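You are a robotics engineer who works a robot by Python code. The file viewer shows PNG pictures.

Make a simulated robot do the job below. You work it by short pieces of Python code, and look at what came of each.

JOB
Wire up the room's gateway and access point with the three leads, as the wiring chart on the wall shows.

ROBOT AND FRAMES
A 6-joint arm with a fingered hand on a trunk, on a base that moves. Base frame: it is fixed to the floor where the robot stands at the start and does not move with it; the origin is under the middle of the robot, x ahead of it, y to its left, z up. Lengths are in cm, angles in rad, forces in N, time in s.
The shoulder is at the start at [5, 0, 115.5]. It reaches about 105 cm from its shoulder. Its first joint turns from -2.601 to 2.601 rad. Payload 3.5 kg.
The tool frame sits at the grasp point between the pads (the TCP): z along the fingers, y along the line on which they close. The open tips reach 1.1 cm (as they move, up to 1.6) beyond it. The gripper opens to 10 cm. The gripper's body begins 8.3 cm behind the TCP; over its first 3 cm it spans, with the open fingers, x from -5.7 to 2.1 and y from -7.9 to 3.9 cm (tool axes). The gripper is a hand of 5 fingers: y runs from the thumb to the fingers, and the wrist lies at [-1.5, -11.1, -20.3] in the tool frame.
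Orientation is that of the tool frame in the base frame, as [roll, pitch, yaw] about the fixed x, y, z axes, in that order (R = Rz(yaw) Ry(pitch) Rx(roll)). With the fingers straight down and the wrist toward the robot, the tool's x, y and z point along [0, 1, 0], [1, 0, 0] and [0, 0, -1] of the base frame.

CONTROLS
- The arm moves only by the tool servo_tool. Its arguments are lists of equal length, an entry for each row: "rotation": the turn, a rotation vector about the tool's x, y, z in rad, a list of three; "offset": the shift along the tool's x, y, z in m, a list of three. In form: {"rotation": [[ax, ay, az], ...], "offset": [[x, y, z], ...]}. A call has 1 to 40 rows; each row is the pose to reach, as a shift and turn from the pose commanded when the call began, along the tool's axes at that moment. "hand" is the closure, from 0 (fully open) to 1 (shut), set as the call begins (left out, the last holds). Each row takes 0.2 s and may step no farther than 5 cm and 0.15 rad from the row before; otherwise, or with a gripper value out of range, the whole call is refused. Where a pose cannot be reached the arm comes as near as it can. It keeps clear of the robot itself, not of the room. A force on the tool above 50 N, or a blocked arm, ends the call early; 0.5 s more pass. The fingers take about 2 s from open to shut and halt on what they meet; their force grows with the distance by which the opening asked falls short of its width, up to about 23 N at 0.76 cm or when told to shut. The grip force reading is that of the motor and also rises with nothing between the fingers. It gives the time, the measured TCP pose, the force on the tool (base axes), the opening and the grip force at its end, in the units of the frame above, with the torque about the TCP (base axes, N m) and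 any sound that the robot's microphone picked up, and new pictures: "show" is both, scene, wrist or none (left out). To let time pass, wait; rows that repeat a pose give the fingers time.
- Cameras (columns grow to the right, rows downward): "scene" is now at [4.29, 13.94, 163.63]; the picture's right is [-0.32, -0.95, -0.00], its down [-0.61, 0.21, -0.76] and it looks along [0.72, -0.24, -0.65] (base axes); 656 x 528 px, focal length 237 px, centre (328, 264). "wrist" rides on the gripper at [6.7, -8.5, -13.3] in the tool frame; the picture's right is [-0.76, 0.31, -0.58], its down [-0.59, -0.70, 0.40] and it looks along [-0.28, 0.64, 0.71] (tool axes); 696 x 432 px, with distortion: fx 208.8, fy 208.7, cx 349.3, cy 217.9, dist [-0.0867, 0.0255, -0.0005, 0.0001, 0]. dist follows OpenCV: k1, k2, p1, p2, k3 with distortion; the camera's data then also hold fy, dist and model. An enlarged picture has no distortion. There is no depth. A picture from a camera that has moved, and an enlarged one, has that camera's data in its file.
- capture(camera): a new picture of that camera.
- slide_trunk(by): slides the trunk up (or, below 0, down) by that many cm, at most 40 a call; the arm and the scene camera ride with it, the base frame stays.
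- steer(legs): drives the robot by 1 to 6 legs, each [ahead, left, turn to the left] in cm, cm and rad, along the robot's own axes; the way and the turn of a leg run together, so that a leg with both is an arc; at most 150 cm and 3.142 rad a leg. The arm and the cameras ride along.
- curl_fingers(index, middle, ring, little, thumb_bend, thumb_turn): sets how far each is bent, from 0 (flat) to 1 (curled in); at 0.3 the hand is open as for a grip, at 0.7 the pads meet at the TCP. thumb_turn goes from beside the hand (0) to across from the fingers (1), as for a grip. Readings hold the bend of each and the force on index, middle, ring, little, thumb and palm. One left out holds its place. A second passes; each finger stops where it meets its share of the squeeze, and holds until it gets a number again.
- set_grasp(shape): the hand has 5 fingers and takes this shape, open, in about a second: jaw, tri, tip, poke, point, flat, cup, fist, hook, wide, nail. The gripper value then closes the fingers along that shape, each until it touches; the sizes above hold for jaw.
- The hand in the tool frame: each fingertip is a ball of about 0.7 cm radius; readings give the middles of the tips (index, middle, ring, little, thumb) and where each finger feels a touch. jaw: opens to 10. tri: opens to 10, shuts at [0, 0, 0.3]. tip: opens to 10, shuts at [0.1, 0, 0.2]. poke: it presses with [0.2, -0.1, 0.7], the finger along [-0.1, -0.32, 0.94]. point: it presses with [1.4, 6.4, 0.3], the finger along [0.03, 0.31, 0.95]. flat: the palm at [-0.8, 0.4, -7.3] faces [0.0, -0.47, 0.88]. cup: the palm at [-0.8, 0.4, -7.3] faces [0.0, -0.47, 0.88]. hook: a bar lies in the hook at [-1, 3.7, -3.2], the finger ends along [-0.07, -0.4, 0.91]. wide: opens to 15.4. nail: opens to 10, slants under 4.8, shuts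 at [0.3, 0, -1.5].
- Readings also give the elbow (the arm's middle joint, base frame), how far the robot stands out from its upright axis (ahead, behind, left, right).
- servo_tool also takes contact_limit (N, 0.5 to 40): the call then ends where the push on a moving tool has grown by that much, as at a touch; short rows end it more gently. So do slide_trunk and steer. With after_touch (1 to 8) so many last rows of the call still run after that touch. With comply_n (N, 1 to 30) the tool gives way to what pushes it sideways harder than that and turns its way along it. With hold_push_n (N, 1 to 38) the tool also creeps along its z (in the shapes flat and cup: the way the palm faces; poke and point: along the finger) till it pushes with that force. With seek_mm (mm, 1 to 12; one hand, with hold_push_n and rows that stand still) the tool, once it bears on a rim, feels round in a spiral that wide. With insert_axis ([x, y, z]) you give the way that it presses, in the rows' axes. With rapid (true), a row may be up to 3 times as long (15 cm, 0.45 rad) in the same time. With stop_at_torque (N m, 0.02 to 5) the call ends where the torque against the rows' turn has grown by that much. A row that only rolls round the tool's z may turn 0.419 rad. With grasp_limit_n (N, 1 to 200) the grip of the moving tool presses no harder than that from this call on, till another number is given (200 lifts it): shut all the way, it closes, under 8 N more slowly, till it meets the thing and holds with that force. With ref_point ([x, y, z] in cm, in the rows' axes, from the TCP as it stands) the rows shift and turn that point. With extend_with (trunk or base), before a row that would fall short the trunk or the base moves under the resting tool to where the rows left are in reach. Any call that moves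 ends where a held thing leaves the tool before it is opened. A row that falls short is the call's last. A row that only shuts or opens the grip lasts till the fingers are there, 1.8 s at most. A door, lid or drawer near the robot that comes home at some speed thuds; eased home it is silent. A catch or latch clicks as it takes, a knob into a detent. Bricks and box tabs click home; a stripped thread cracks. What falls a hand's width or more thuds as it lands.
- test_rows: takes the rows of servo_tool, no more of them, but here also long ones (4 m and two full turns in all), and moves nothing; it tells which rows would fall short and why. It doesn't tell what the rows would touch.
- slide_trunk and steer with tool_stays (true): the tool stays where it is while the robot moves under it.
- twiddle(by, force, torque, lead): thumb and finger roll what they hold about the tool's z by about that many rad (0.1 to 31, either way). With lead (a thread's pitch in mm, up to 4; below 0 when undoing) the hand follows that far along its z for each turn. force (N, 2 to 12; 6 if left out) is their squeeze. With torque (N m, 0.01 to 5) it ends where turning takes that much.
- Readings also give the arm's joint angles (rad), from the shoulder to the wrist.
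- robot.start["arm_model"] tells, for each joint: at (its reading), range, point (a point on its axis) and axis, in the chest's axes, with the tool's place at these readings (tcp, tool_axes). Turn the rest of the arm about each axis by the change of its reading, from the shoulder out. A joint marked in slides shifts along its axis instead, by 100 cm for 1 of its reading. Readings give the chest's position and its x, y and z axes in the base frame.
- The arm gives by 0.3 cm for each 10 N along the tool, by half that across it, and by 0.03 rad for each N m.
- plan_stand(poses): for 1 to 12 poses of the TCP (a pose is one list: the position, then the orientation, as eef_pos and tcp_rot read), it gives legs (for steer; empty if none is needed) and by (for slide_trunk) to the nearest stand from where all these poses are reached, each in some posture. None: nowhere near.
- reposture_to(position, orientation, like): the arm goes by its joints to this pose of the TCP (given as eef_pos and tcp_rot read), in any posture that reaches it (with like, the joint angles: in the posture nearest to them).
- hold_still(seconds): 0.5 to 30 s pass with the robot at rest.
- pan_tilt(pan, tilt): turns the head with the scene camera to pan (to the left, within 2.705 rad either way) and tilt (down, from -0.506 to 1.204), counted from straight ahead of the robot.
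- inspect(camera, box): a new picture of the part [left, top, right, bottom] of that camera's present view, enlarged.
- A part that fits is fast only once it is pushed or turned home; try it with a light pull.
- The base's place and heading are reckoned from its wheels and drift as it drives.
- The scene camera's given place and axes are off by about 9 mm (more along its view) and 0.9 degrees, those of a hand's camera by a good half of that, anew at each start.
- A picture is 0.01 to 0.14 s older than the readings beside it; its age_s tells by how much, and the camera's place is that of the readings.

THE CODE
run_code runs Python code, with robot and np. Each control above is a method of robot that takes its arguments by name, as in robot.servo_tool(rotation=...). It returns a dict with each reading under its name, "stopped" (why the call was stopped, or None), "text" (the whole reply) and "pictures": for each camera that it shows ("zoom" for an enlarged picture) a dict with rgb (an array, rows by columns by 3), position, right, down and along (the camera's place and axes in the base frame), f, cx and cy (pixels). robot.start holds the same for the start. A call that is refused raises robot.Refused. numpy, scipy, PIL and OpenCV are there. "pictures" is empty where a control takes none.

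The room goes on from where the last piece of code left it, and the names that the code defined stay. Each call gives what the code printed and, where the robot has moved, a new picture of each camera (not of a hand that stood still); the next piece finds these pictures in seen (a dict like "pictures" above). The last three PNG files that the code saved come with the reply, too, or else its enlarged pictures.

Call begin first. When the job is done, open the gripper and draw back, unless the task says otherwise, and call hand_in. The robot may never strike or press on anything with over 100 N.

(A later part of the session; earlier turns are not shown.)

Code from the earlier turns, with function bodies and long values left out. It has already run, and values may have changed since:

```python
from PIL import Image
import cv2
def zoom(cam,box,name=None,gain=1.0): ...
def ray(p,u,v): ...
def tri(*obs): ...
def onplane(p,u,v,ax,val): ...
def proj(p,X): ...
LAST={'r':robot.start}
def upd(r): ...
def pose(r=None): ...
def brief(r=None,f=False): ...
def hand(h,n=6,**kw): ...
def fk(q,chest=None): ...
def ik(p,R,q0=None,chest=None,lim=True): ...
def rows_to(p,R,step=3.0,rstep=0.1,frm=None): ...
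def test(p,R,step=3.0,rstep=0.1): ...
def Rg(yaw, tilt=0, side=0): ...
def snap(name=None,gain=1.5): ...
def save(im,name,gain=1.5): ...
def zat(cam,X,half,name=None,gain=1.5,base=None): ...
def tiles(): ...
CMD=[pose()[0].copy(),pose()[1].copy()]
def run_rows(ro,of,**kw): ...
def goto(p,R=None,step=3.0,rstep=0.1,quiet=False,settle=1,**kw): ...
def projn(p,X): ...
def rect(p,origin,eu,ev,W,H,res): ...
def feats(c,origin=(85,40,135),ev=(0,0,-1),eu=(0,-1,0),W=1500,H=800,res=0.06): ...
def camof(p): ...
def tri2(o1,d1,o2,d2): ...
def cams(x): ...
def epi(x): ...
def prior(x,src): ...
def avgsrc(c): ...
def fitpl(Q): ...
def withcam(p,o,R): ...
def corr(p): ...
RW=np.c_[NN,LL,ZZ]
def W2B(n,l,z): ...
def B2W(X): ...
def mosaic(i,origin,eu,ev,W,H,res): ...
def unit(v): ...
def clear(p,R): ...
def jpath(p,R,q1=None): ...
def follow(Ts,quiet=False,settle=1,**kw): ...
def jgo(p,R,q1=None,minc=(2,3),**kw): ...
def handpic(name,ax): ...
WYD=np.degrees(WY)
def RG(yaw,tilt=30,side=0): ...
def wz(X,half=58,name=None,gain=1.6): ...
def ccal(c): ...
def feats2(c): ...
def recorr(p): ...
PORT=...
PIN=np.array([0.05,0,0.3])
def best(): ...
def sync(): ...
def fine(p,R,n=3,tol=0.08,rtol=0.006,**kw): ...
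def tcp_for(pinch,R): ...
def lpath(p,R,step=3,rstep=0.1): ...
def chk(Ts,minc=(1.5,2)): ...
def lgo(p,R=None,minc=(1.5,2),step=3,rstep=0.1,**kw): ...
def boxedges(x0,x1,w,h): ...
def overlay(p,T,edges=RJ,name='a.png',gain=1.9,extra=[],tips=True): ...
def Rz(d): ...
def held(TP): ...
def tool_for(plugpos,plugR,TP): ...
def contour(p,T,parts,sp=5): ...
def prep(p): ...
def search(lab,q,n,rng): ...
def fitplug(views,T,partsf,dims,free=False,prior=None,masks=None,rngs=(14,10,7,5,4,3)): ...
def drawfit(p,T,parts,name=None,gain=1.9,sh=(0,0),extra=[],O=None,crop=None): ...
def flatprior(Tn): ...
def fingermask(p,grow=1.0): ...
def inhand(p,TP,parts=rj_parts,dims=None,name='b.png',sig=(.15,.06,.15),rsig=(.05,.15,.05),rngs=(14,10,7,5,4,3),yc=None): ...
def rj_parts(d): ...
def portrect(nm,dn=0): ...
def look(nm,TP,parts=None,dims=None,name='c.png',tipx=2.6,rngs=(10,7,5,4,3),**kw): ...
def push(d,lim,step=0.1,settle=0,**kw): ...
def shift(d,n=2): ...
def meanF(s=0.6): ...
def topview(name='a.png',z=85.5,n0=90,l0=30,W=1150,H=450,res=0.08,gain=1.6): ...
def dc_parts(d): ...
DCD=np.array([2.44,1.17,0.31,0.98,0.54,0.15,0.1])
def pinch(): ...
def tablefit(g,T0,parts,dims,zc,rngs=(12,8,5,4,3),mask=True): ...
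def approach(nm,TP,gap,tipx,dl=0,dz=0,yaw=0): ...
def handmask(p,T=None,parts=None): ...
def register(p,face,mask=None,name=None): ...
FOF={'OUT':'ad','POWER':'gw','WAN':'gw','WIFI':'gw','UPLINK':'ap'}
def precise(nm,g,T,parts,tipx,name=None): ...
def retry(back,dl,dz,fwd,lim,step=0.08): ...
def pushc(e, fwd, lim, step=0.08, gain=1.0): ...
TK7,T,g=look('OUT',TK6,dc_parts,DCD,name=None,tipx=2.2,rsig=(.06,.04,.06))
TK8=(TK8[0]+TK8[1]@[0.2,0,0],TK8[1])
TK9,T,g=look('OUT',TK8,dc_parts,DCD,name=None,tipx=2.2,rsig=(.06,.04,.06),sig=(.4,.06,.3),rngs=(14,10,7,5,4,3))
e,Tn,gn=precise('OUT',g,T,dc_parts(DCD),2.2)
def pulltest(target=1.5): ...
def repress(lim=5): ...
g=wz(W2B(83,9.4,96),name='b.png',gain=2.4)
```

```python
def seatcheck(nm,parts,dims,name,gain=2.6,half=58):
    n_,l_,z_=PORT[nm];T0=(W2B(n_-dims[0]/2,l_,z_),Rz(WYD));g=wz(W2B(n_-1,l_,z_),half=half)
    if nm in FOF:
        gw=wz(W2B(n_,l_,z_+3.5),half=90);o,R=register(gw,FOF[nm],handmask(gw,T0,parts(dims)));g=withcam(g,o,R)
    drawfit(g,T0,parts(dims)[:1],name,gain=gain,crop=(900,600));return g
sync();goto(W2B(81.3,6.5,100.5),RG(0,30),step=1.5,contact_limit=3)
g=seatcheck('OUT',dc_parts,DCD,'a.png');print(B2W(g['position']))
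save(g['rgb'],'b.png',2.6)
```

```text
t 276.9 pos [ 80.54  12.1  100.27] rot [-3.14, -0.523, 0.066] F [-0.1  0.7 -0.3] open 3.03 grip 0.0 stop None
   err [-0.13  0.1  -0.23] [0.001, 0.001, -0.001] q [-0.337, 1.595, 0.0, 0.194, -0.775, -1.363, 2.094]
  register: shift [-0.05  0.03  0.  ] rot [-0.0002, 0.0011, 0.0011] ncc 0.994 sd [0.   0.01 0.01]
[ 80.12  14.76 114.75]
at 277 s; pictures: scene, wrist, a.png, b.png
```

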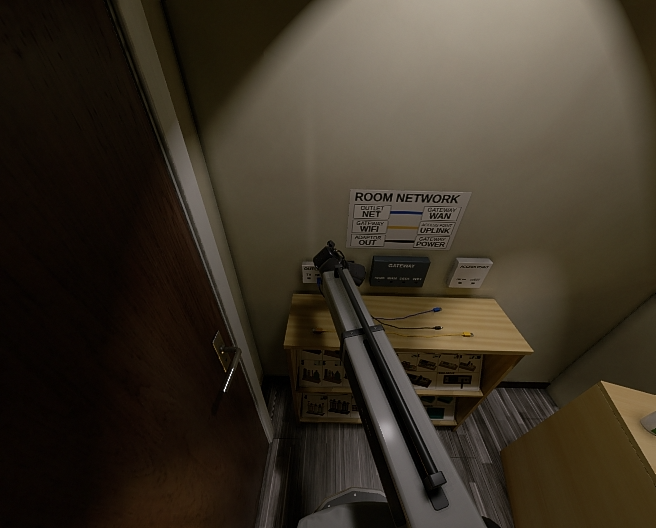

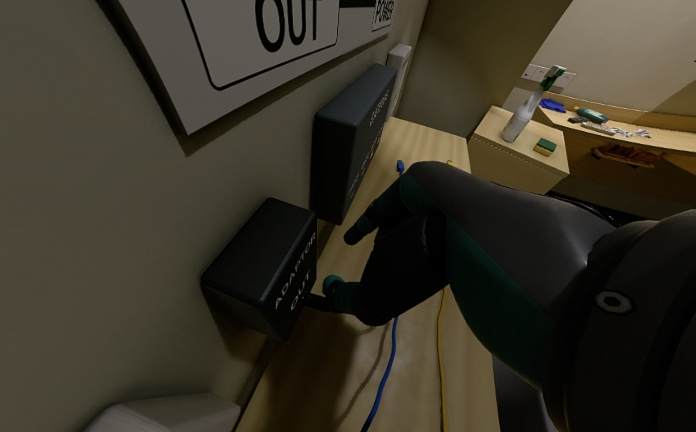

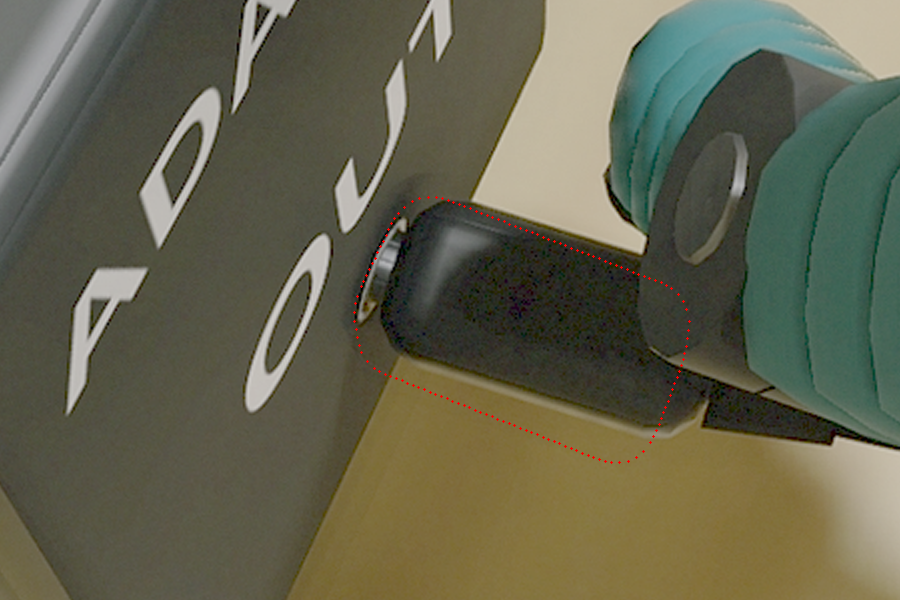

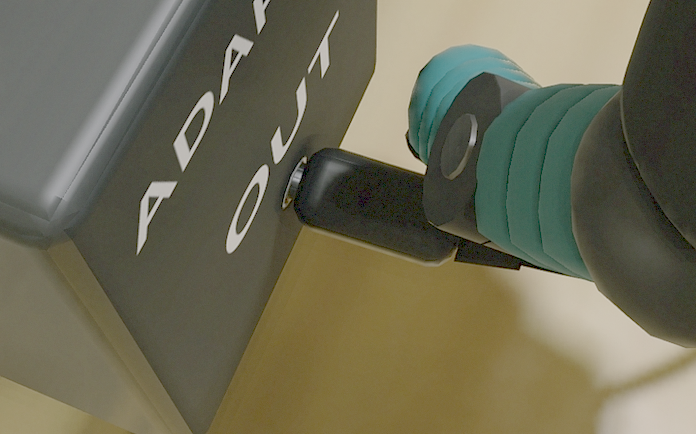

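```python
Ri=RG(0,30);PP=W2B(82.05,9.3,95.98)
sync();goto(tcp_for(PP+W2B(-0.3,0,3),Ri),Ri,step=1.5,contact_limit=3)
fine(tcp_for(PP,Ri),Ri,n=2,tol=0.12,contact_limit=3)
g=wz(W2B(*PORT['OUT']),name='a.png',gain=2.6)
r=hand(1.0,10,grasp_limit_n=18);brief(f=True);sync();print(meanF())
g=wz(W2B(*PORT['OUT']),name='b.png',gain=2.6)
```

```text
t 278.4 pos [80.79 14.59 99.05] rot [3.141, -0.523, 0.066] F [-0.1 -0.4  0.4] open 3.03 grip 0.1 stop None
   err [ 0.05 -0.22 -0.16] [-0.001, 0.001, -0.002] q [-0.372, 1.578, 0.0, 0.204, -0.784, -1.375, 2.135]
fine err(wall) [0.01 0.05 0.18] [0.0, 0.001, -0.001] F [0.56 0.86 0.2 ]
t 284.9 pos [81.05 14.89 96.39] rot [-3.141, -0.523, 0.067] F [-0.1  0.9 -0.4] open 0.79 grip 17.9 stop None
  tips [[0.19, 1.19, 0.33], [-0.8, -1.52, -4.73], [-2.26, -2.04, -5.52], [-3.16, -1.73, -6.16], [-0.01, -1.05, 0.24]] ff [14.6, 0.0, 0.1, 0.1, 15.7, 0.0] bend [0.67, 1.0, 1.0, 1.0, 0.68, 1.0]
[ 0.11  1.08 -0.01]
at 286 s; pictures: scene, wrist, a.png, b.png
```

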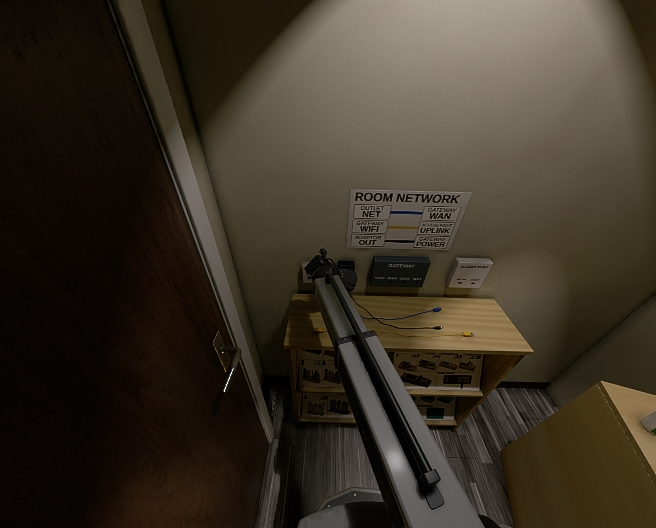

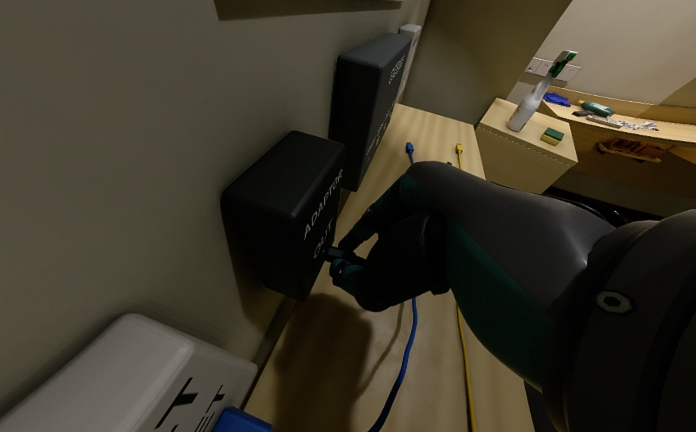

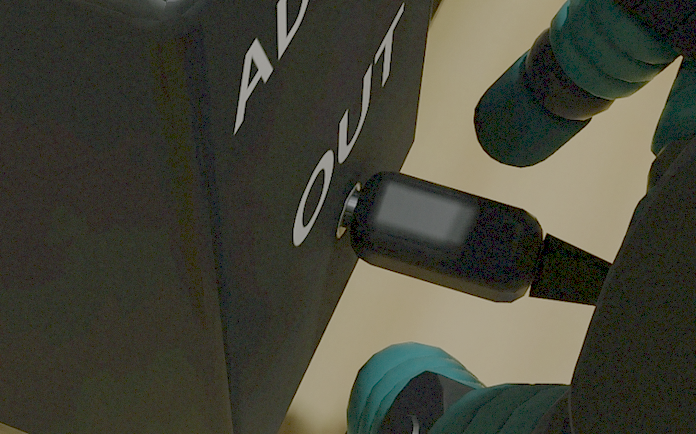

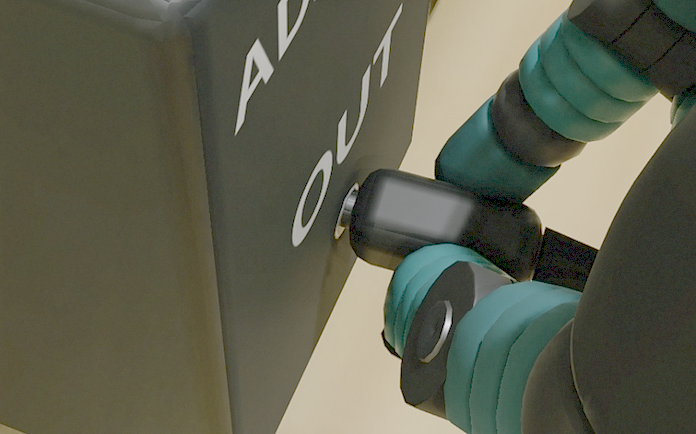

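```python
r=push((1.0,0,0),13,step=0.08);print(meanF());brief(f=True)
g=wz(W2B(*PORT['OUT']),name='a.png',gain=2.6)
```

```text
push: pinch [82.29  9.29 96.11] F [-5.8  1.7  1.1] grip 17.9 stop stopped in row 12: the force on the tool changed by as much as was asked; the commanded pose now lies on the row's line, as far along as the tool got []
[-6.19  1.3   0.24]
t 289.0 pos [81.22 14.78 96.32] rot [3.14, -0.522, 0.078] F [-5.9  1.5  0.7] open 0.78 grip 18.4 stop None
  tips [[0.19, 1.19, 0.33], [-0.82, -1.51, -4.93], [-2.26, -2.04, -5.52], [-3.22, -1.63, -6.26], [-0.1, -0.92, 0.14]] ff [14.5, 0.0, 0.0, 0.1, 16.7, 0.0] bend [0.66, 1.0, 1.0, 1.0, 0.68, 1.0]
at 289 s; pictures: scene, wrist, a.png
```

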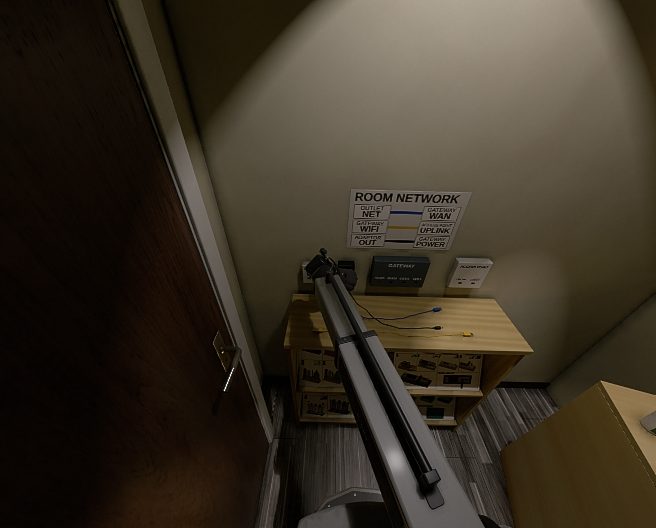

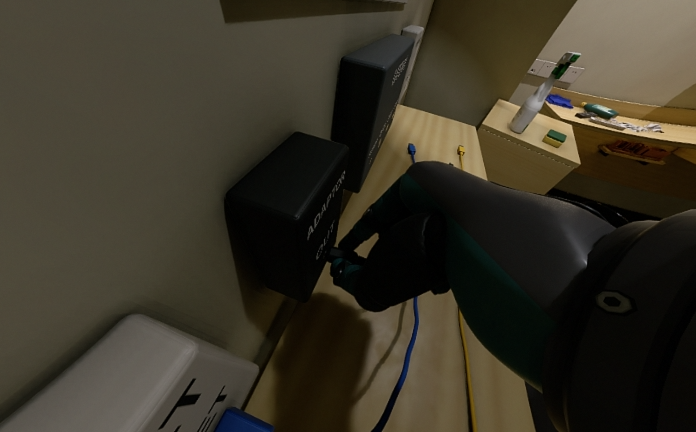

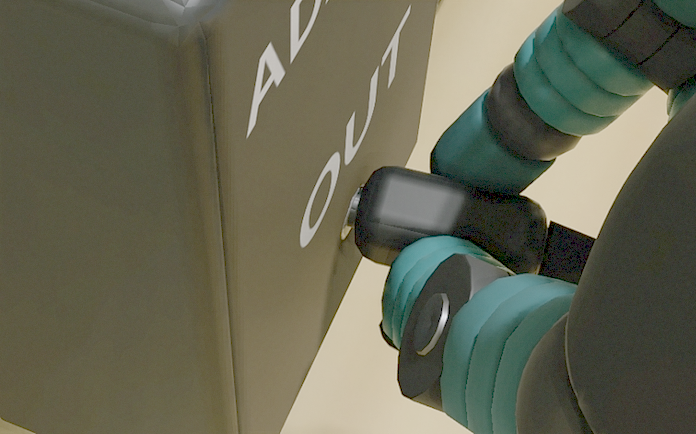

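```python
r=push((1.2,0,0),12,step=0.08);print(meanF());brief(f=True)
g=wz(W2B(*PORT['OUT']),name='a.png',gain=2.6)
```

```text
push: pinch [83.22  9.32 96.34] F [-15.45   4.16   2.8 ] grip 17.9 stop None []
[-16.27   4.25   3.24]
t 292.9 pos [82.09 14.93 96.59] rot [-3.141, -0.516, 0.066] F [-15.8   3.3   2.1] open 1.01 grip 18.1 stop None
  tips [[0.14, 1.06, 0.17], [-0.82, -1.51, -4.93], [-2.26, -2.04, -5.52], [-3.22, -1.63, -6.26], [-0.69, -0.95, 0.07]] ff [14.5, 0.1, 0.0, 0.1, 19.4, 0.0] bend [0.68, 1.0, 1.0, 1.0, 0.67, 1.0]
at 293 s; pictures: scene, wrist, a.png
```

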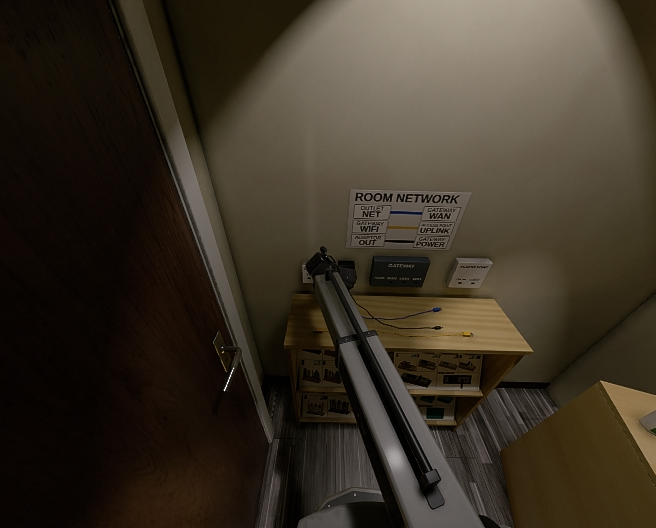

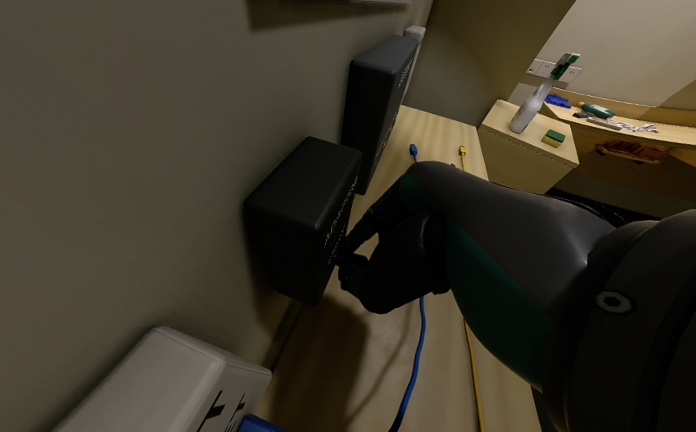

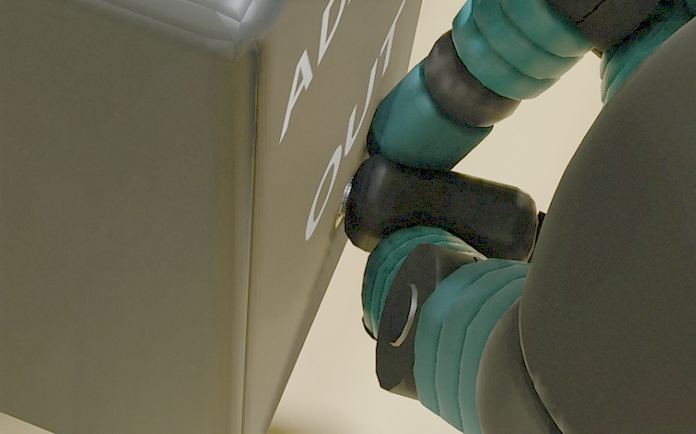

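```python
g16=g
shift((-0.45,0.1,0),4);print(meanF())
r=hand(0.68,8);brief(f=True)
sync();goto(CMD[0]+W2B(-0.7,0,0),step=0.3,quiet=True)
g_rel=seatcheck('OUT',dc_parts,DCD,'b.png');print(B2W(g_rel['position']))
def crop_at(g,X,w=420,h=330,gain=2.6,k=3):
    u,v=proj(g,X);im=(np.clip((g['rgb']/255.)**(1/gain),0,1)*255).astype(np.uint8)
    M_=np.array([[k,0,w/3-k*u],[0,k,h/2-k*v]],np.float32);return cv2.warpAffine(im,M_,(w,h),flags=cv2.INTER_CUBIC)
Image.fromarray(np.hstack([crop_at(q,W2B(*PORT['OUT'])) for q in (gn,g16,g_rel)])).save('a.png');print(B2W(gn['position']),B2W(g16['position']))
```

```text
shift: pinch [83.03  9.43 96.28] F [-6.9   3.18  2.1 ] grip 18.5
[-6.12  2.83  1.4 ]
t 298.7 pos [81.84 14.81 96.62] rot [-3.141, -0.52, 0.073] F [ 0.3 -0.1  0.2] open 2.87 grip 0.1 stop None
  tips [[0.0, 2.33, 0.47], [-0.94, -1.17, -3.21], [-2.47, -1.79, -4.1], [-3.36, -1.54, -4.87], [0.01, -2.36, 0.25]] ff [0.1, 0.1, 0.0, 0.0, 0.0, 0.0] bend [0.55, 0.91, 0.94, 0.96, 0.57, 1.0]
  register: shift [-0.08  0.07 -0.02] rot [0.0012, 0.0021, 0.0014] ncc 0.99 sd [0.   0.01 0.01]
[ 81.11  17.58 110.72]
[ 80.95  18.33 110.52] [ 82.07  17.52 111.04]
at 300 s; pictures: scene, wrist, b.png, a.png
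```

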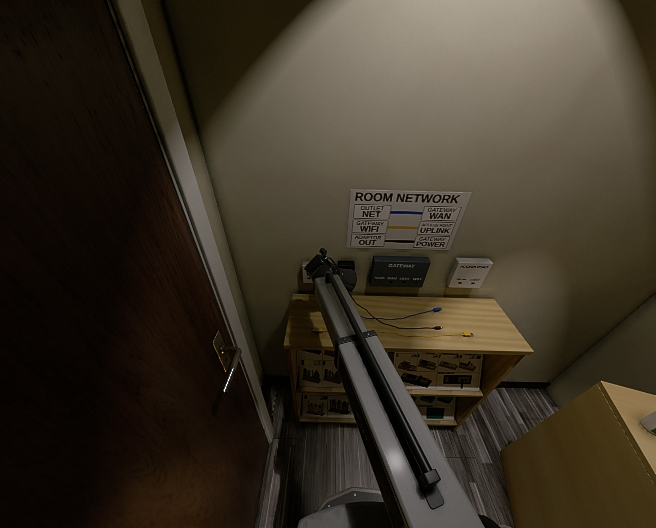

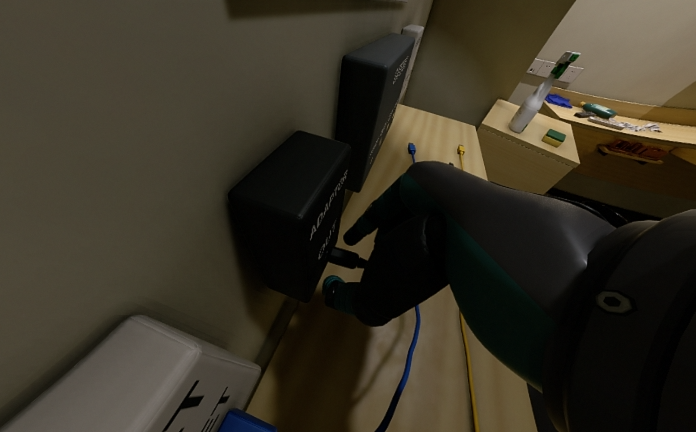

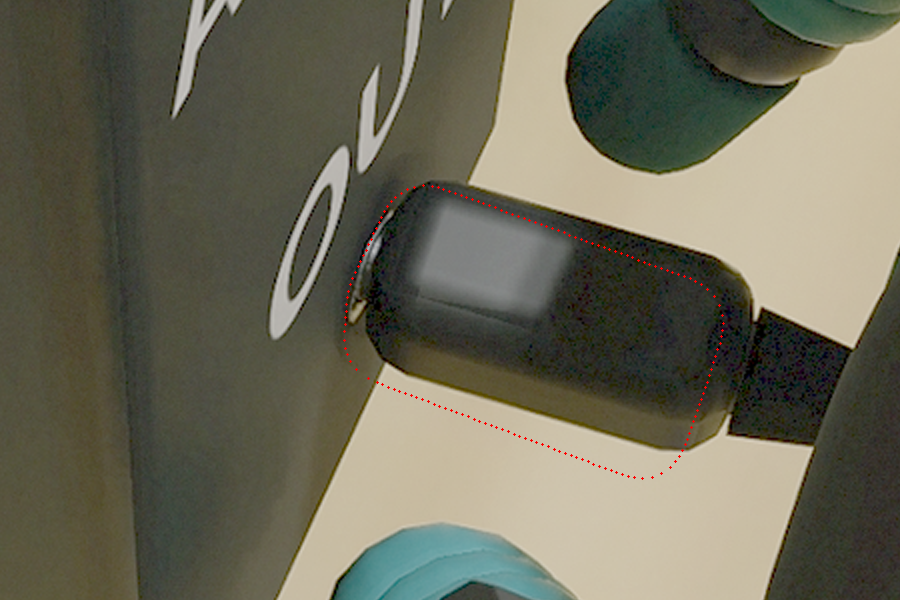

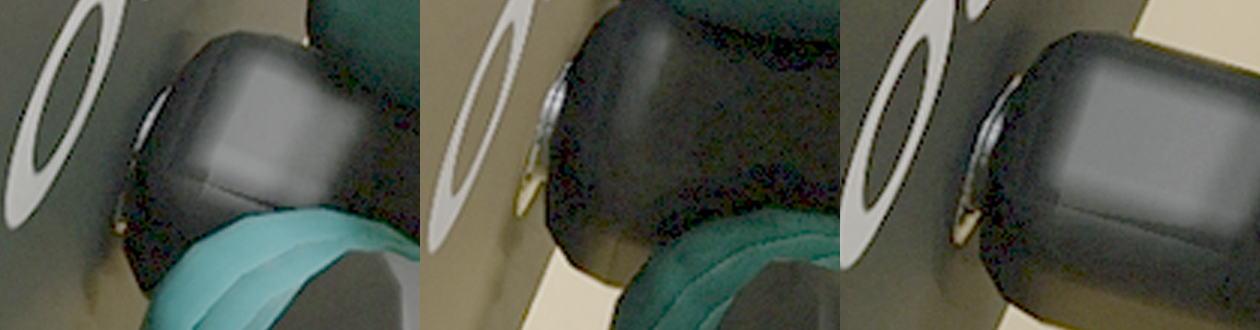

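```python
sync();goto(CMD[0]+W2B(-1,0,2.5),step=0.7,contact_limit=4,quiet=True)
goto(CMD[0]+W2B(-7,-1,4),step=2,quiet=True)
lgo(W2B(72,-10,104),RG(40,30))
lgo(W2B(73,-36,102),RG(85,5))
topview('a.png')
z=zat('scene',W2B(74,-15,88),110,'b.png',1.5)
for pos in [(68.5,-28),(70,-20),(72,-25),(65.4,-39)]:
    for yaw in (-75,-60,-45,-30):
        R=RG(yaw,30);p=tcp_for(W2B(*pos,86),R);q,e=ik(p,R,q0=[0,1.5,0,.2,-.8,-1.4,2.3],lim=False);print(pos,yaw,q,np.round(clear(p,R),1))
```

```text
clear wall/table [ 8.83 17.27] ik 0.0 [ 0.1   1.68  0.    0.04 -0.11 -0.88  0.92]
t 305.1 pos [ 72.38  -4.96 104.16] rot [3.139, -0.527, 0.766] F [-0.1  0.2 -0.6] open 2.87 grip 0.1 stop None
   err [-0.13  0.13  0.16] [0.001, -0.004, -0.001] q [0.094, 1.676, 0.0, 0.04, -0.117, -0.873, 0.929]
clear wall/table [ 6.8 16.3] ik 0.0 [ 0.52  1.67  0.    0.2   0.4  -1.14 -0.54]
t 307.5 pos [ 75.18 -30.97 101.57] rot [-3.136, -0.092, 1.553] F [0.1 0.5 0.1] open 2.87 grip 0.0 stop None
   err [-0.09 -0.01 -0.43] [0.005, 0.005, 0.002] q [0.524, 1.66, 0.0, 0.206, 0.398, -1.145, -0.545]
(68.5, -28) -75 [ 0.12  1.4   0.    0.26 -0.7  -1.82  2.84] [0.8 0.6]
(68.5, -28) -60 [ 0.11  1.39  0.    0.21 -0.77 -1.65  2.66] [4.7 0.6]
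(68.5, -28) -45 [ 0.11  1.38  0.    0.17 -0.81 -1.45  2.49] [7.8 0.6]
(68.5, -28) -30 [ 0.14  1.37  0.    0.13 -0.83 -1.24  2.3 ] [9.7 0.6]
(70, -20) -75 [ 0.01  1.4   0.    0.26 -0.65 -1.89  2.93] [-0.7  0.6]
(70, -20) -60 [-0.01  1.39  0.    0.22 -0.74 -1.73  2.75] [3.2 0.6]
(70, -20) -45 [-0.01  1.38  0.    0.18 -0.8  -1.54  2.57] [6.3 0.6]
(70, -20) -30 [ 0.    1.37  0.    0.14 -0.83 -1.34  2.39] [8.2 0.6]
(72, -25) -75 [ 0.07  1.41  0.    0.28 -0.68 -1.86  2.88] [-2.7  0.6]
(72, -25) -60 [ 0.06  1.4   0.    0.24 -0.76 -1.69  2.69] [1.2 0.6]
(72, -25) -45 [ 0.06  1.39  0.    0.2  -0.81 -1.5   2.52] [4.3 0.6]
(72, -25) -30 [ 0.08  1.38  0.    0.16 -0.83 -1.29  2.34] [6.2 0.6]
(65.4, -39) -75 [ 0.28  1.4   0.    0.25 -0.75 -1.72  2.72] [3.9 0.6]
(65.4, -39) -60 [ 0.28  1.39  0.    0.21 -0.8  -1.53  2.55] [7.8 0.6]
(65.4, -39) -45 [ 0.29  1.38  0.    0.17 -0.83 -1.32  2.37] [10.9  0.6]
(65.4, -39) -30 [ 0.32  1.37  0.    0.14 -0.81 -1.1   2.16] [12.8  0.6]
at 308 s; pictures: scene, wrist, a.png, b.png
```

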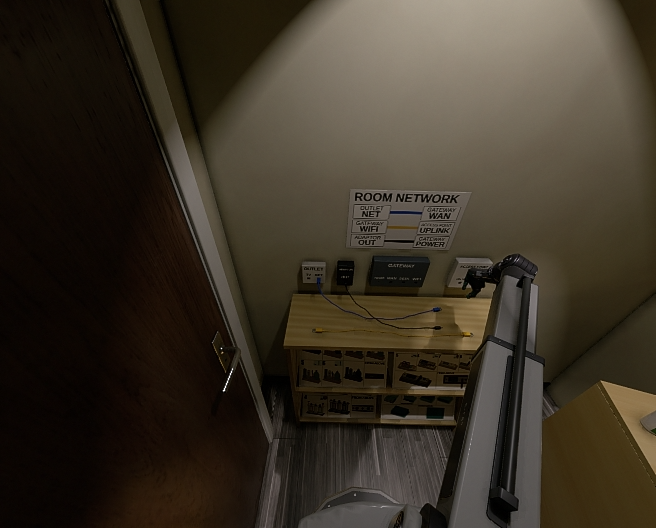

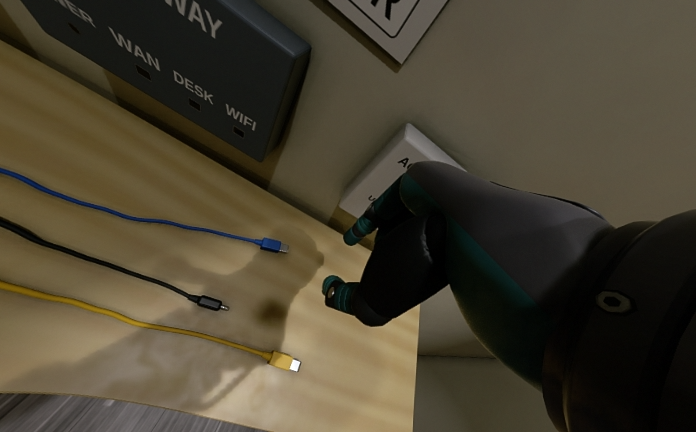

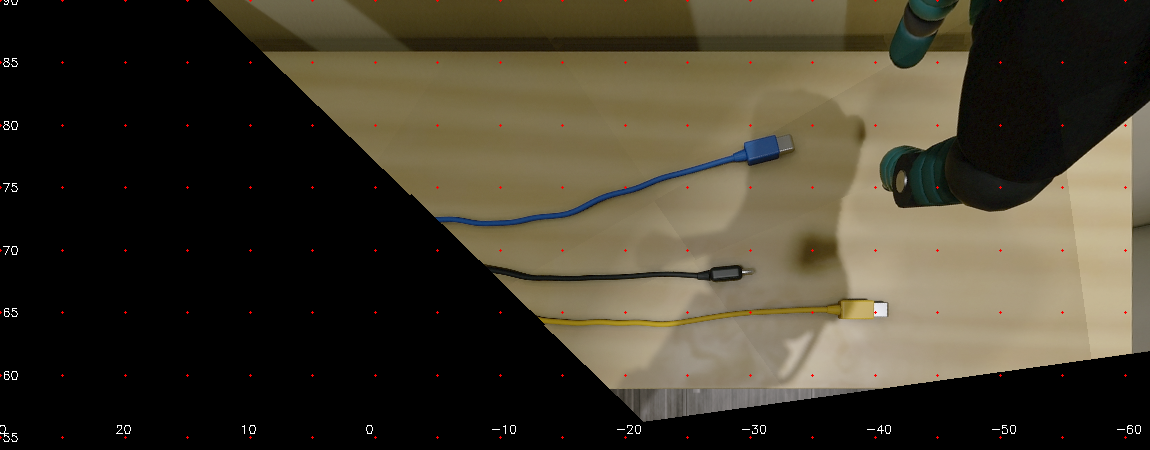

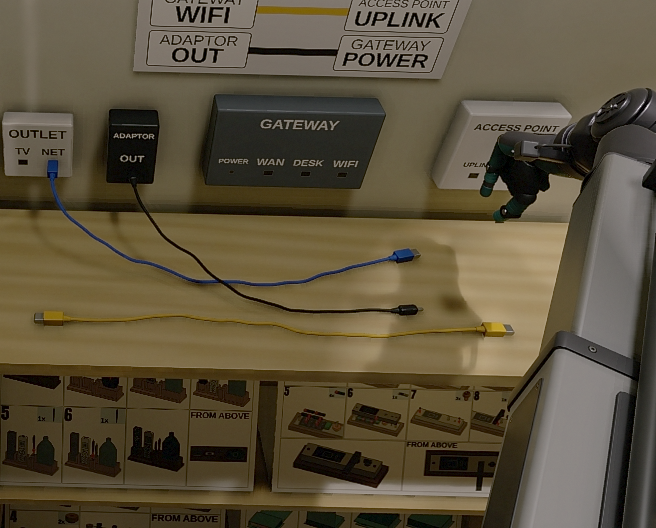

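```python
KR=W2B(68.2,-28.1,85.65)
lgo(W2B(68.5,-33,91),RG(95,0,-1.5))
g=wz(KR);Tk=tablefit(g,(KR,Rz(-85+WYD)),dc_parts,DCD,85.65,rngs=(20,14,10,7,5,4,3));drawfit(g,Tk,dc_parts(DCD),'a.png',crop=(900,600),gain=2.2)
def yawof(T): return np.degrees(np.arctan2(*(RW.T@T[1])[[1,0],0]))
print(yawof(Tk))
```

```text
clear wall/table [8.01 5.24] ik 0.0 [ 0.53  1.5   0.    0.15  0.48 -1.   -0.84]
t 308.8 pos [ 70.46 -28.04  91.14] rot [3.113, 0.001, 1.723] F [0.1 0.5 0.5] open 2.87 grip 0.2 stop None
   err [-0.12  0.24  0.14] [-0.001, -0.003, -0.003] q [0.524, 1.499, 0.0, 0.147, 0.485, -0.998, -0.838]
plug [ 68.11 -28.05  85.66] [ -0.03  -0.   -83.19] med 0.96
-83.19299537530456
at 309 s; pictures: scene, wrist, a.png
```

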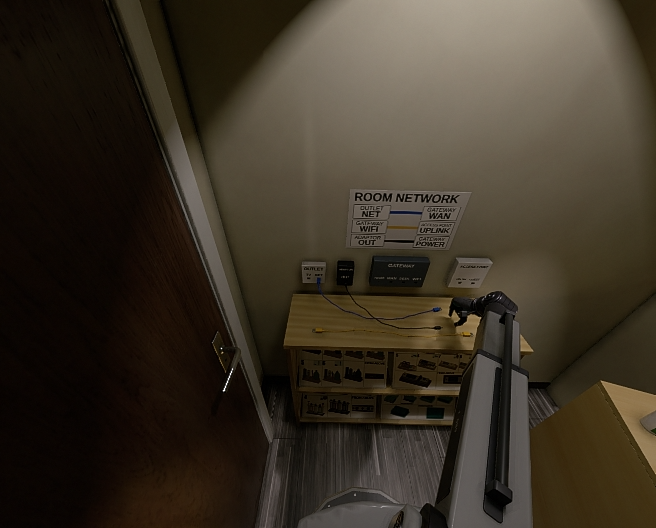

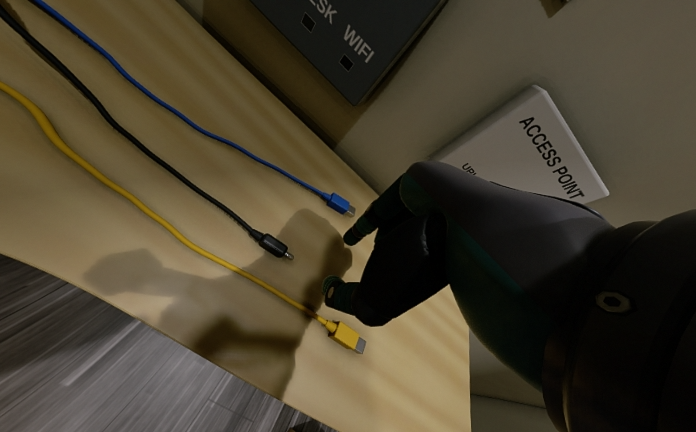

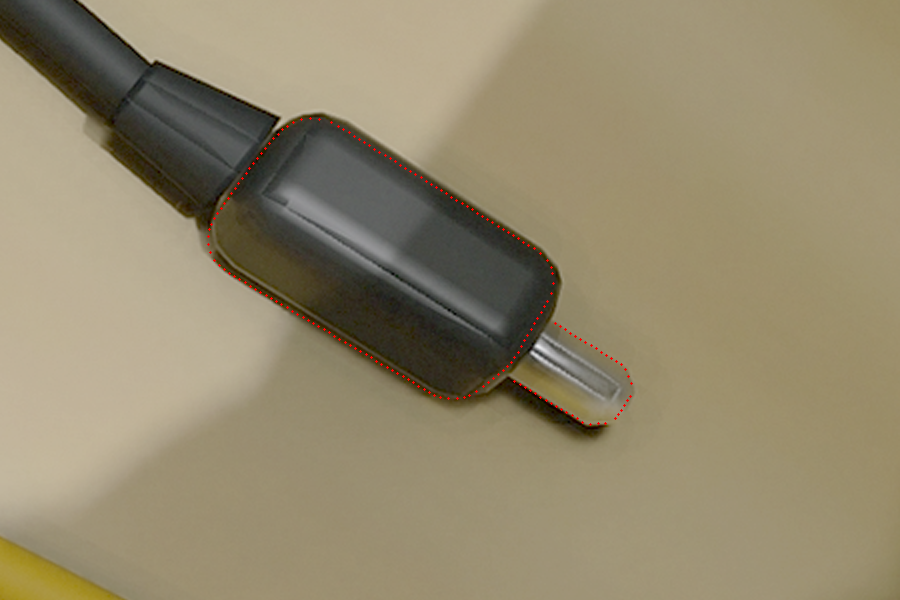

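```python
def descend(T,R,h,back=0.0,side=0.0):
    KP=T[0]-T[1]@[back,-side,0];KP[2]=86.0
    sync();goto(tcp_for(KP+[0,0,3],R),R,step=2,quiet=True)
    hand(h,3)
    sync();goto(tcp_for(KP+[0,0,1.4],R),R,step=1,quiet=True,contact_limit=3)
    fine(tcp_for(KP+[0,0,1.2],R),R,n=1,tol=0.13,contact_limit=3)
    r=push((0,0,-1.6),3,step=0.1);print('target',B2W(KP),r['finger forces'],r.get('touch'));return r
R=RG(yawof(Tk)+180,0,-1.5)
descend(Tk,R,0.79)
r=hand(1.0,10,grasp_limit_n=7);brief(f=True);print(r.get('touch'))
g=wz(KR,name='a.png',gain=2.2)
```

```text
fine err(wall) [-0.04 -0.11 -0.05] [0.008, 0.001, 0.004] F [-0.63 -0.36  0.1 ]
push: pinch [ 68.33 -28.27  85.98] F [-0.31 -0.08  0.3 ] grip 0.0 stop stopped in row 15: the force on the tool changed by as much as was asked; the commanded pose now lies on the row's line, as far along as the tool got []
target [ 68.11 -28.05  86.  ] [0.0, 0.0, 0.1, 0.0, 0.0, 0.1] None
t 320.3 pos [ 69.91 -23.7   86.26] rot [3.116, -0.009, 1.761] F [0.9 0.7 0.4] open 0.76 grip 7.0 stop None
  tips [[0.05, 1.38, 0.29], [-0.81, -1.39, -4.29], [-2.39, -2.05, -5.38], [-3.19, -1.68, -6.08], [0.04, -0.86, 0.29]] ff [7.1, 0.1, 0.1, 0.1, 8.1, 0.0] bend [0.64, 0.98, 1.0, 1.0, 0.7, 1.0]
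[[0.1, 0.94, 0.24], None, None, None, [-0.02, -0.34, 0.45]]
at 320 s; pictures: scene, wrist, a.png
```

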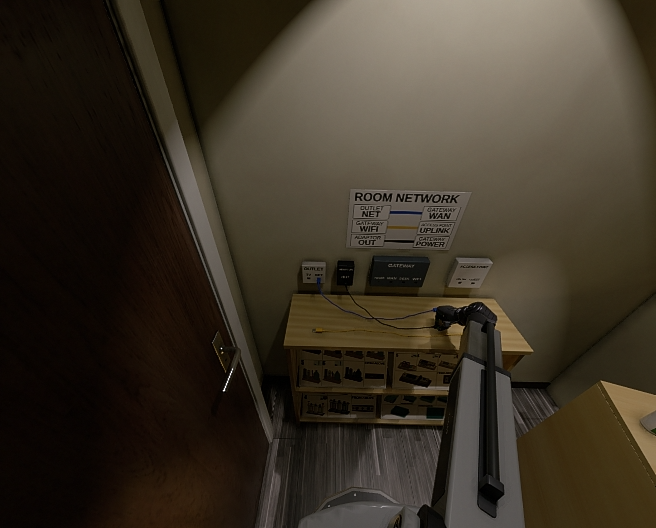

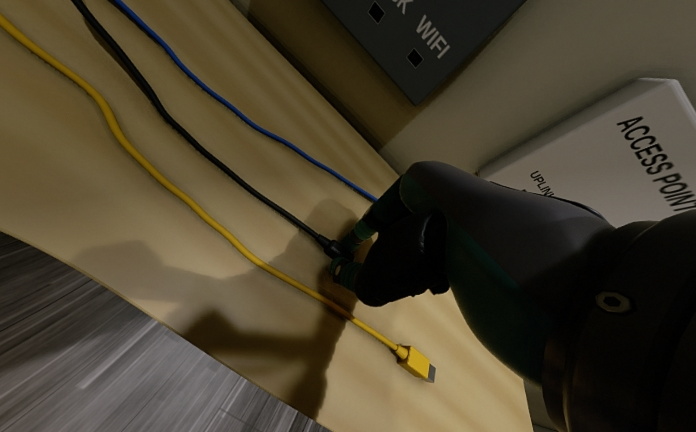

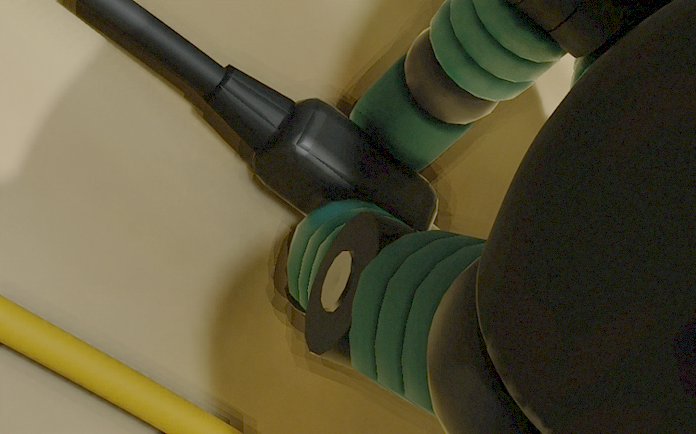

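```python
def turnplace(pos,dyaw,lift=0.3):
    sync();p0=CMD[0]+CMD[1]@PIN;R0=CMD[1].copy();p1=W2B(*pos,p0[2]);Ts=[(tcp_for(p0+[0,0,lift],R0),R0)]
    n=int(max(abs(dyaw)/3,np.linalg.norm(p1-p0)/0.5))
    for i in range(n):
        s=(i+1)/n;R=Rz(dyaw*s)@R0;Ts.append((tcp_for(p0+(p1-p0)*s+[0,0,lift],R),R))
    chk(Ts,(0.5,-1));r=follow(Ts);
    if r['stopped']: return r
    sync();return push((0,0,-lift-0.3),2.5,step=0.08)
r=turnplace((70.8,-25.8),42);brief(f=True)
r=hand(0.76,6);sync();goto(CMD[0]+[0,0,3],step=1,quiet=True)
lgo(W2B(68,-30,92),RG(95,0))
KR=W2B(70.8,-25.8,85.65)
g=wz(KR);Tk=tablefit(g,(KR,Rz(-45+WYD)),dc_parts,DCD,85.65,rngs=(25,20,14,10,7,5,4,3));drawfit(g,Tk,dc_parts(DCD),'a.png',crop=(900,600),gain=2.2);
```

```text
clear wall/table [6.95 0.76] ik 0.0 [ 0.47  1.44  0.    0.22  0.68 -1.36 -1.51]
t 323.7 pos [ 72.47 -20.87  86.5 ] rot [3.118, -0.007, 2.49] F [ 0.  -0.2  0.2] open 1.37 grip 7.1 stop None
   err [ 0.05  0.11 -0.02] [-0.002, 0.001, -0.004] q [0.466, 1.443, 0.0, 0.216, 0.674, -1.361, -1.501]
push: pinch [ 70.84 -25.82  85.96] F [0.15 0.69 1.3 ] grip 7.4 stop stopped in row 7: the force on the tool changed by as much as was asked; the commanded pose now lies on the row's line, as far along as the tool got []
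t 325.5 pos [ 72.42 -21.03  86.22] rot [3.118, -0.007, 2.49] F [0.1 0.7 1.3] open 0.76 grip 7.4 stop stopped in row 7: the force on the tool changed by as much as was asked; the commanded pose now lies on the row's line, as far along as the tool got
  tips [[0.13, 1.49, 0.24], [-0.77, -1.53, -4.85], [-2.29, -1.94, -5.52], [-3.19, -1.68, -6.08], [0.12, -0.68, 0.29]] ff [7.5, 0.0, 0.0, 0.0, 8.4, 0.0] bend [0.63, 1.0, 1.0, 1.0, 0.71, 1.0]
clear wall/table [7.25 3.83] ik 0.0 [ 0.48  1.52  0.    0.13  0.44 -1.02 -0.77]
t 331.0 pos [ 69.48 -25.06  92.02] rot [3.135, 0.0, 1.727] F [-0.3  0.6 -0.1] open 2.13 grip 0.1 stop None
   err [-0.4   0.26  0.02] [0.001, -0.007, 0.001] q [0.485, 1.517, 0.0, 0.129, 0.442, -1.016, -0.782]
plug [ 70.72 -25.31  85.65] [  0.     0.   -36.78] med 0.77
at 331 s; pictures: scene, wrist, a.png
```

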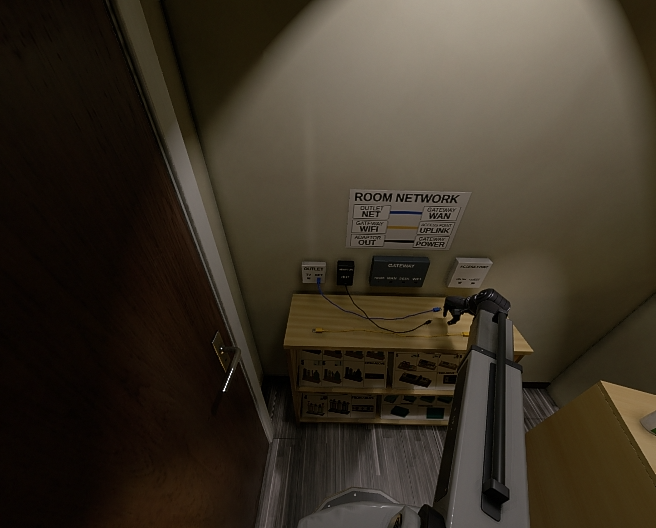

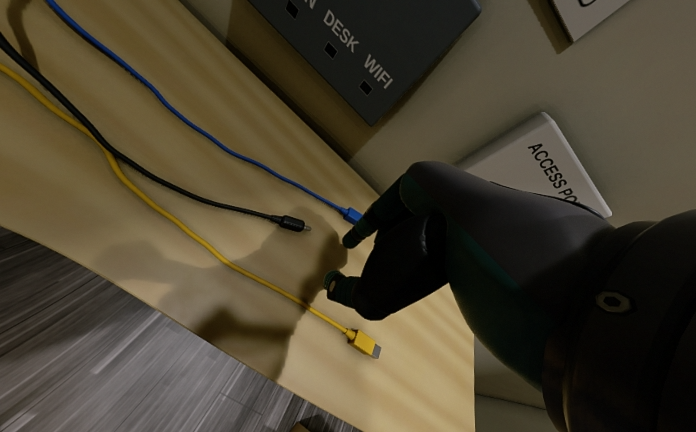

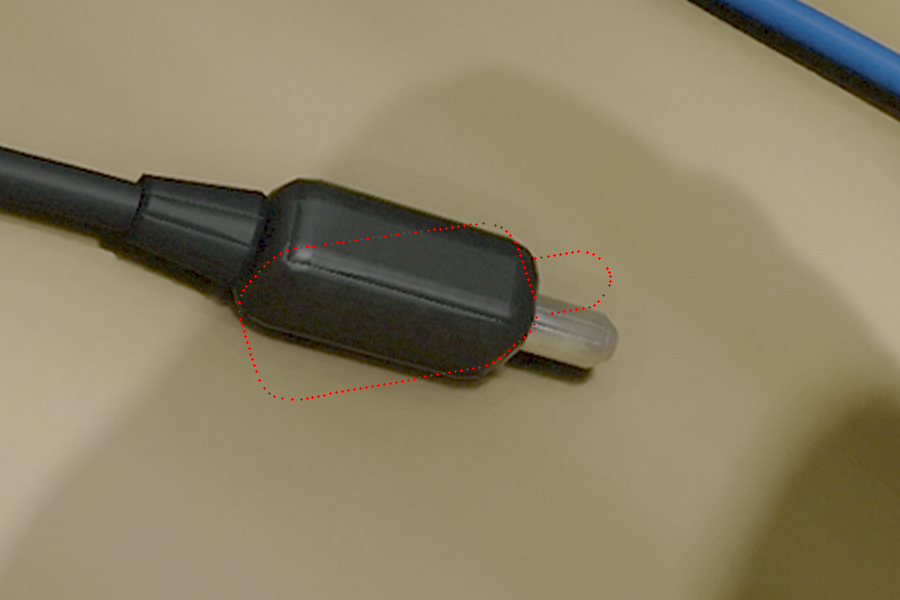

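```python
def initpose(g,back,front,zc):
    a=onplane(g,*back,2,zc);b=onplane(g,*front,2,zc);d=unit(b-a);return a,b,Rz(np.degrees(np.arctan2(d[1],d[0])))
# crop offset of the last drawing
u0,v0=(proj(g,Tk[0]+Tk[1]@[.6,0,0])*2).astype(int)-[450,300]
a,b,R_=initpose(g,((255+u0)/2,(245+v0)/2),((612+u0)/2,(343+v0)/2),85.65)
Tk=tablefit(g,(b-R_@[2.18,0,0],R_),dc_parts,DCD,85.65,rngs=(7,5,4,3));drawfit(g,Tk,dc_parts(DCD),'a.png',crop=(900,600),gain=2.2)
Rk=RG(yawof(Tk),30,-1.5);p=tcp_for(Tk[0]+[0,0,.4],Rk);print(clear(p,Rk),ik(p,Rk,q0=[0,1.5,0,.2,-.8,-1.4,2.3]))
print(B2W(p+Rk@[-1.5,-11.1,-20.3]),B2W(p+Rk@[7,-8.5,-13.8]))
```

```text
plug [ 70.95 -25.16  85.65] [ -0.02  -0.   -62.67] med 0.54
(np.float64(1.1448406381638847), np.float64(0.5687353024460435)) (array([ 0.06,  1.4 ,  0.  ,  0.25, -0.76, -1.73,  2.72]), 1.4850459351703055e-12)
[ 75.86  -9.52 102.82] [ 78.39 -20.16 101.51]
at 331 s; pictures: a.png
```

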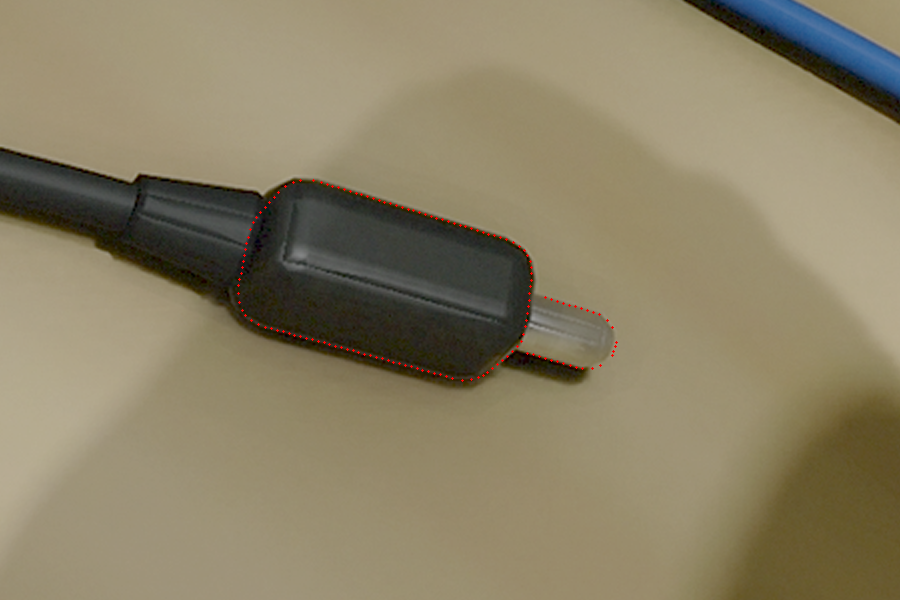

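```python
lgo(W2B(72,-27,99),RG(45,25))
lgo(W2B(70,-26,97),RG(-15,30))
lgo(tcp_for(Tk[0]+W2B(-2.5,0,7),Rk),Rk)
z=zat('scene',W2B(76,-15,98),70,'b.png',1.8)
lgo(tcp_for(Tk[0]+W2B(0,0,2.2),Rk),Rk,minc=(0.8,1),step=1,contact_limit=4)
g=wz(Tk[0]);Tk2=tablefit(g,Tk,dc_parts,DCD,85.65,rngs=(10,7,5,4,3));drawfit(g,Tk2,dc_parts(DCD),'a.png',crop=(900,600),gain=2.2);
```

```text
clear wall/table [9.38 6.97] ik 0.0 [ 0.39  1.59  0.    0.1   0.17 -0.85  0.41]
t 333.4 pos [ 73.71 -22.28  99.07] rot [-3.138, -0.433, 0.846] F [ 0.1 -0.3  0.5] open 2.13 grip 0.0 stop None
   err [ 0.04 -0.23  0.07] [-0.0, 0.005, -0.006] q [0.393, 1.593, 0.0, 0.105, 0.164, -0.852, 0.415]
clear wall/table [ 9.8  11.34] ik 0.0 [ 0.14  1.54  0.    0.1  -0.74 -1.18  1.97]
t 336.0 pos [ 71.61 -21.14  97.01] rot [3.139, -0.527, -0.185] F [-0.7 -0.4 -0.4] open 2.13 grip 0.0 stop None
   err [0.01 0.05 0.01] [-0.003, -0.003, 0.008] q [0.14, 1.539, 0.0, 0.101, -0.742, -1.166, 1.969]
clear wall/table [3.64 7.17] ik 0.0 [ 0.07  1.48  0.    0.21 -0.77 -1.79  2.65]
t 338.5 pos [ 69.91 -20.24  92.76] rot [3.109, -0.518, -1.013] F [ 0.  -0.4  0. ] open 2.13 grip 0.1 stop None
   err [ 0.01  0.05 -0.13] [0.003, 0.005, -0.003] q [0.066, 1.482, 0.0, 0.215, -0.771, -1.796, 2.646]
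clear wall/table [1.14 2.37] ik 0.0 [ 0.06  1.42  0.    0.24 -0.76 -1.75  2.7 ]
t 341.1 pos [ 72.24 -20.11  87.96] rot [3.114, -0.523, -1.014] F [0.2 0.6 0.6] open 2.13 grip 0.0 stop None
   err [-0.16  0.01 -0.13] [0.002, -0.002, -0.002] q [0.061, 1.419, 0.0, 0.241, -0.761, -1.747, 2.7]
plug [ 71.   -25.34  85.65] [  0.    -0.01 -62.09] med 0.46
at 341 s; pictures: scene, wrist, b.png, a.png
```

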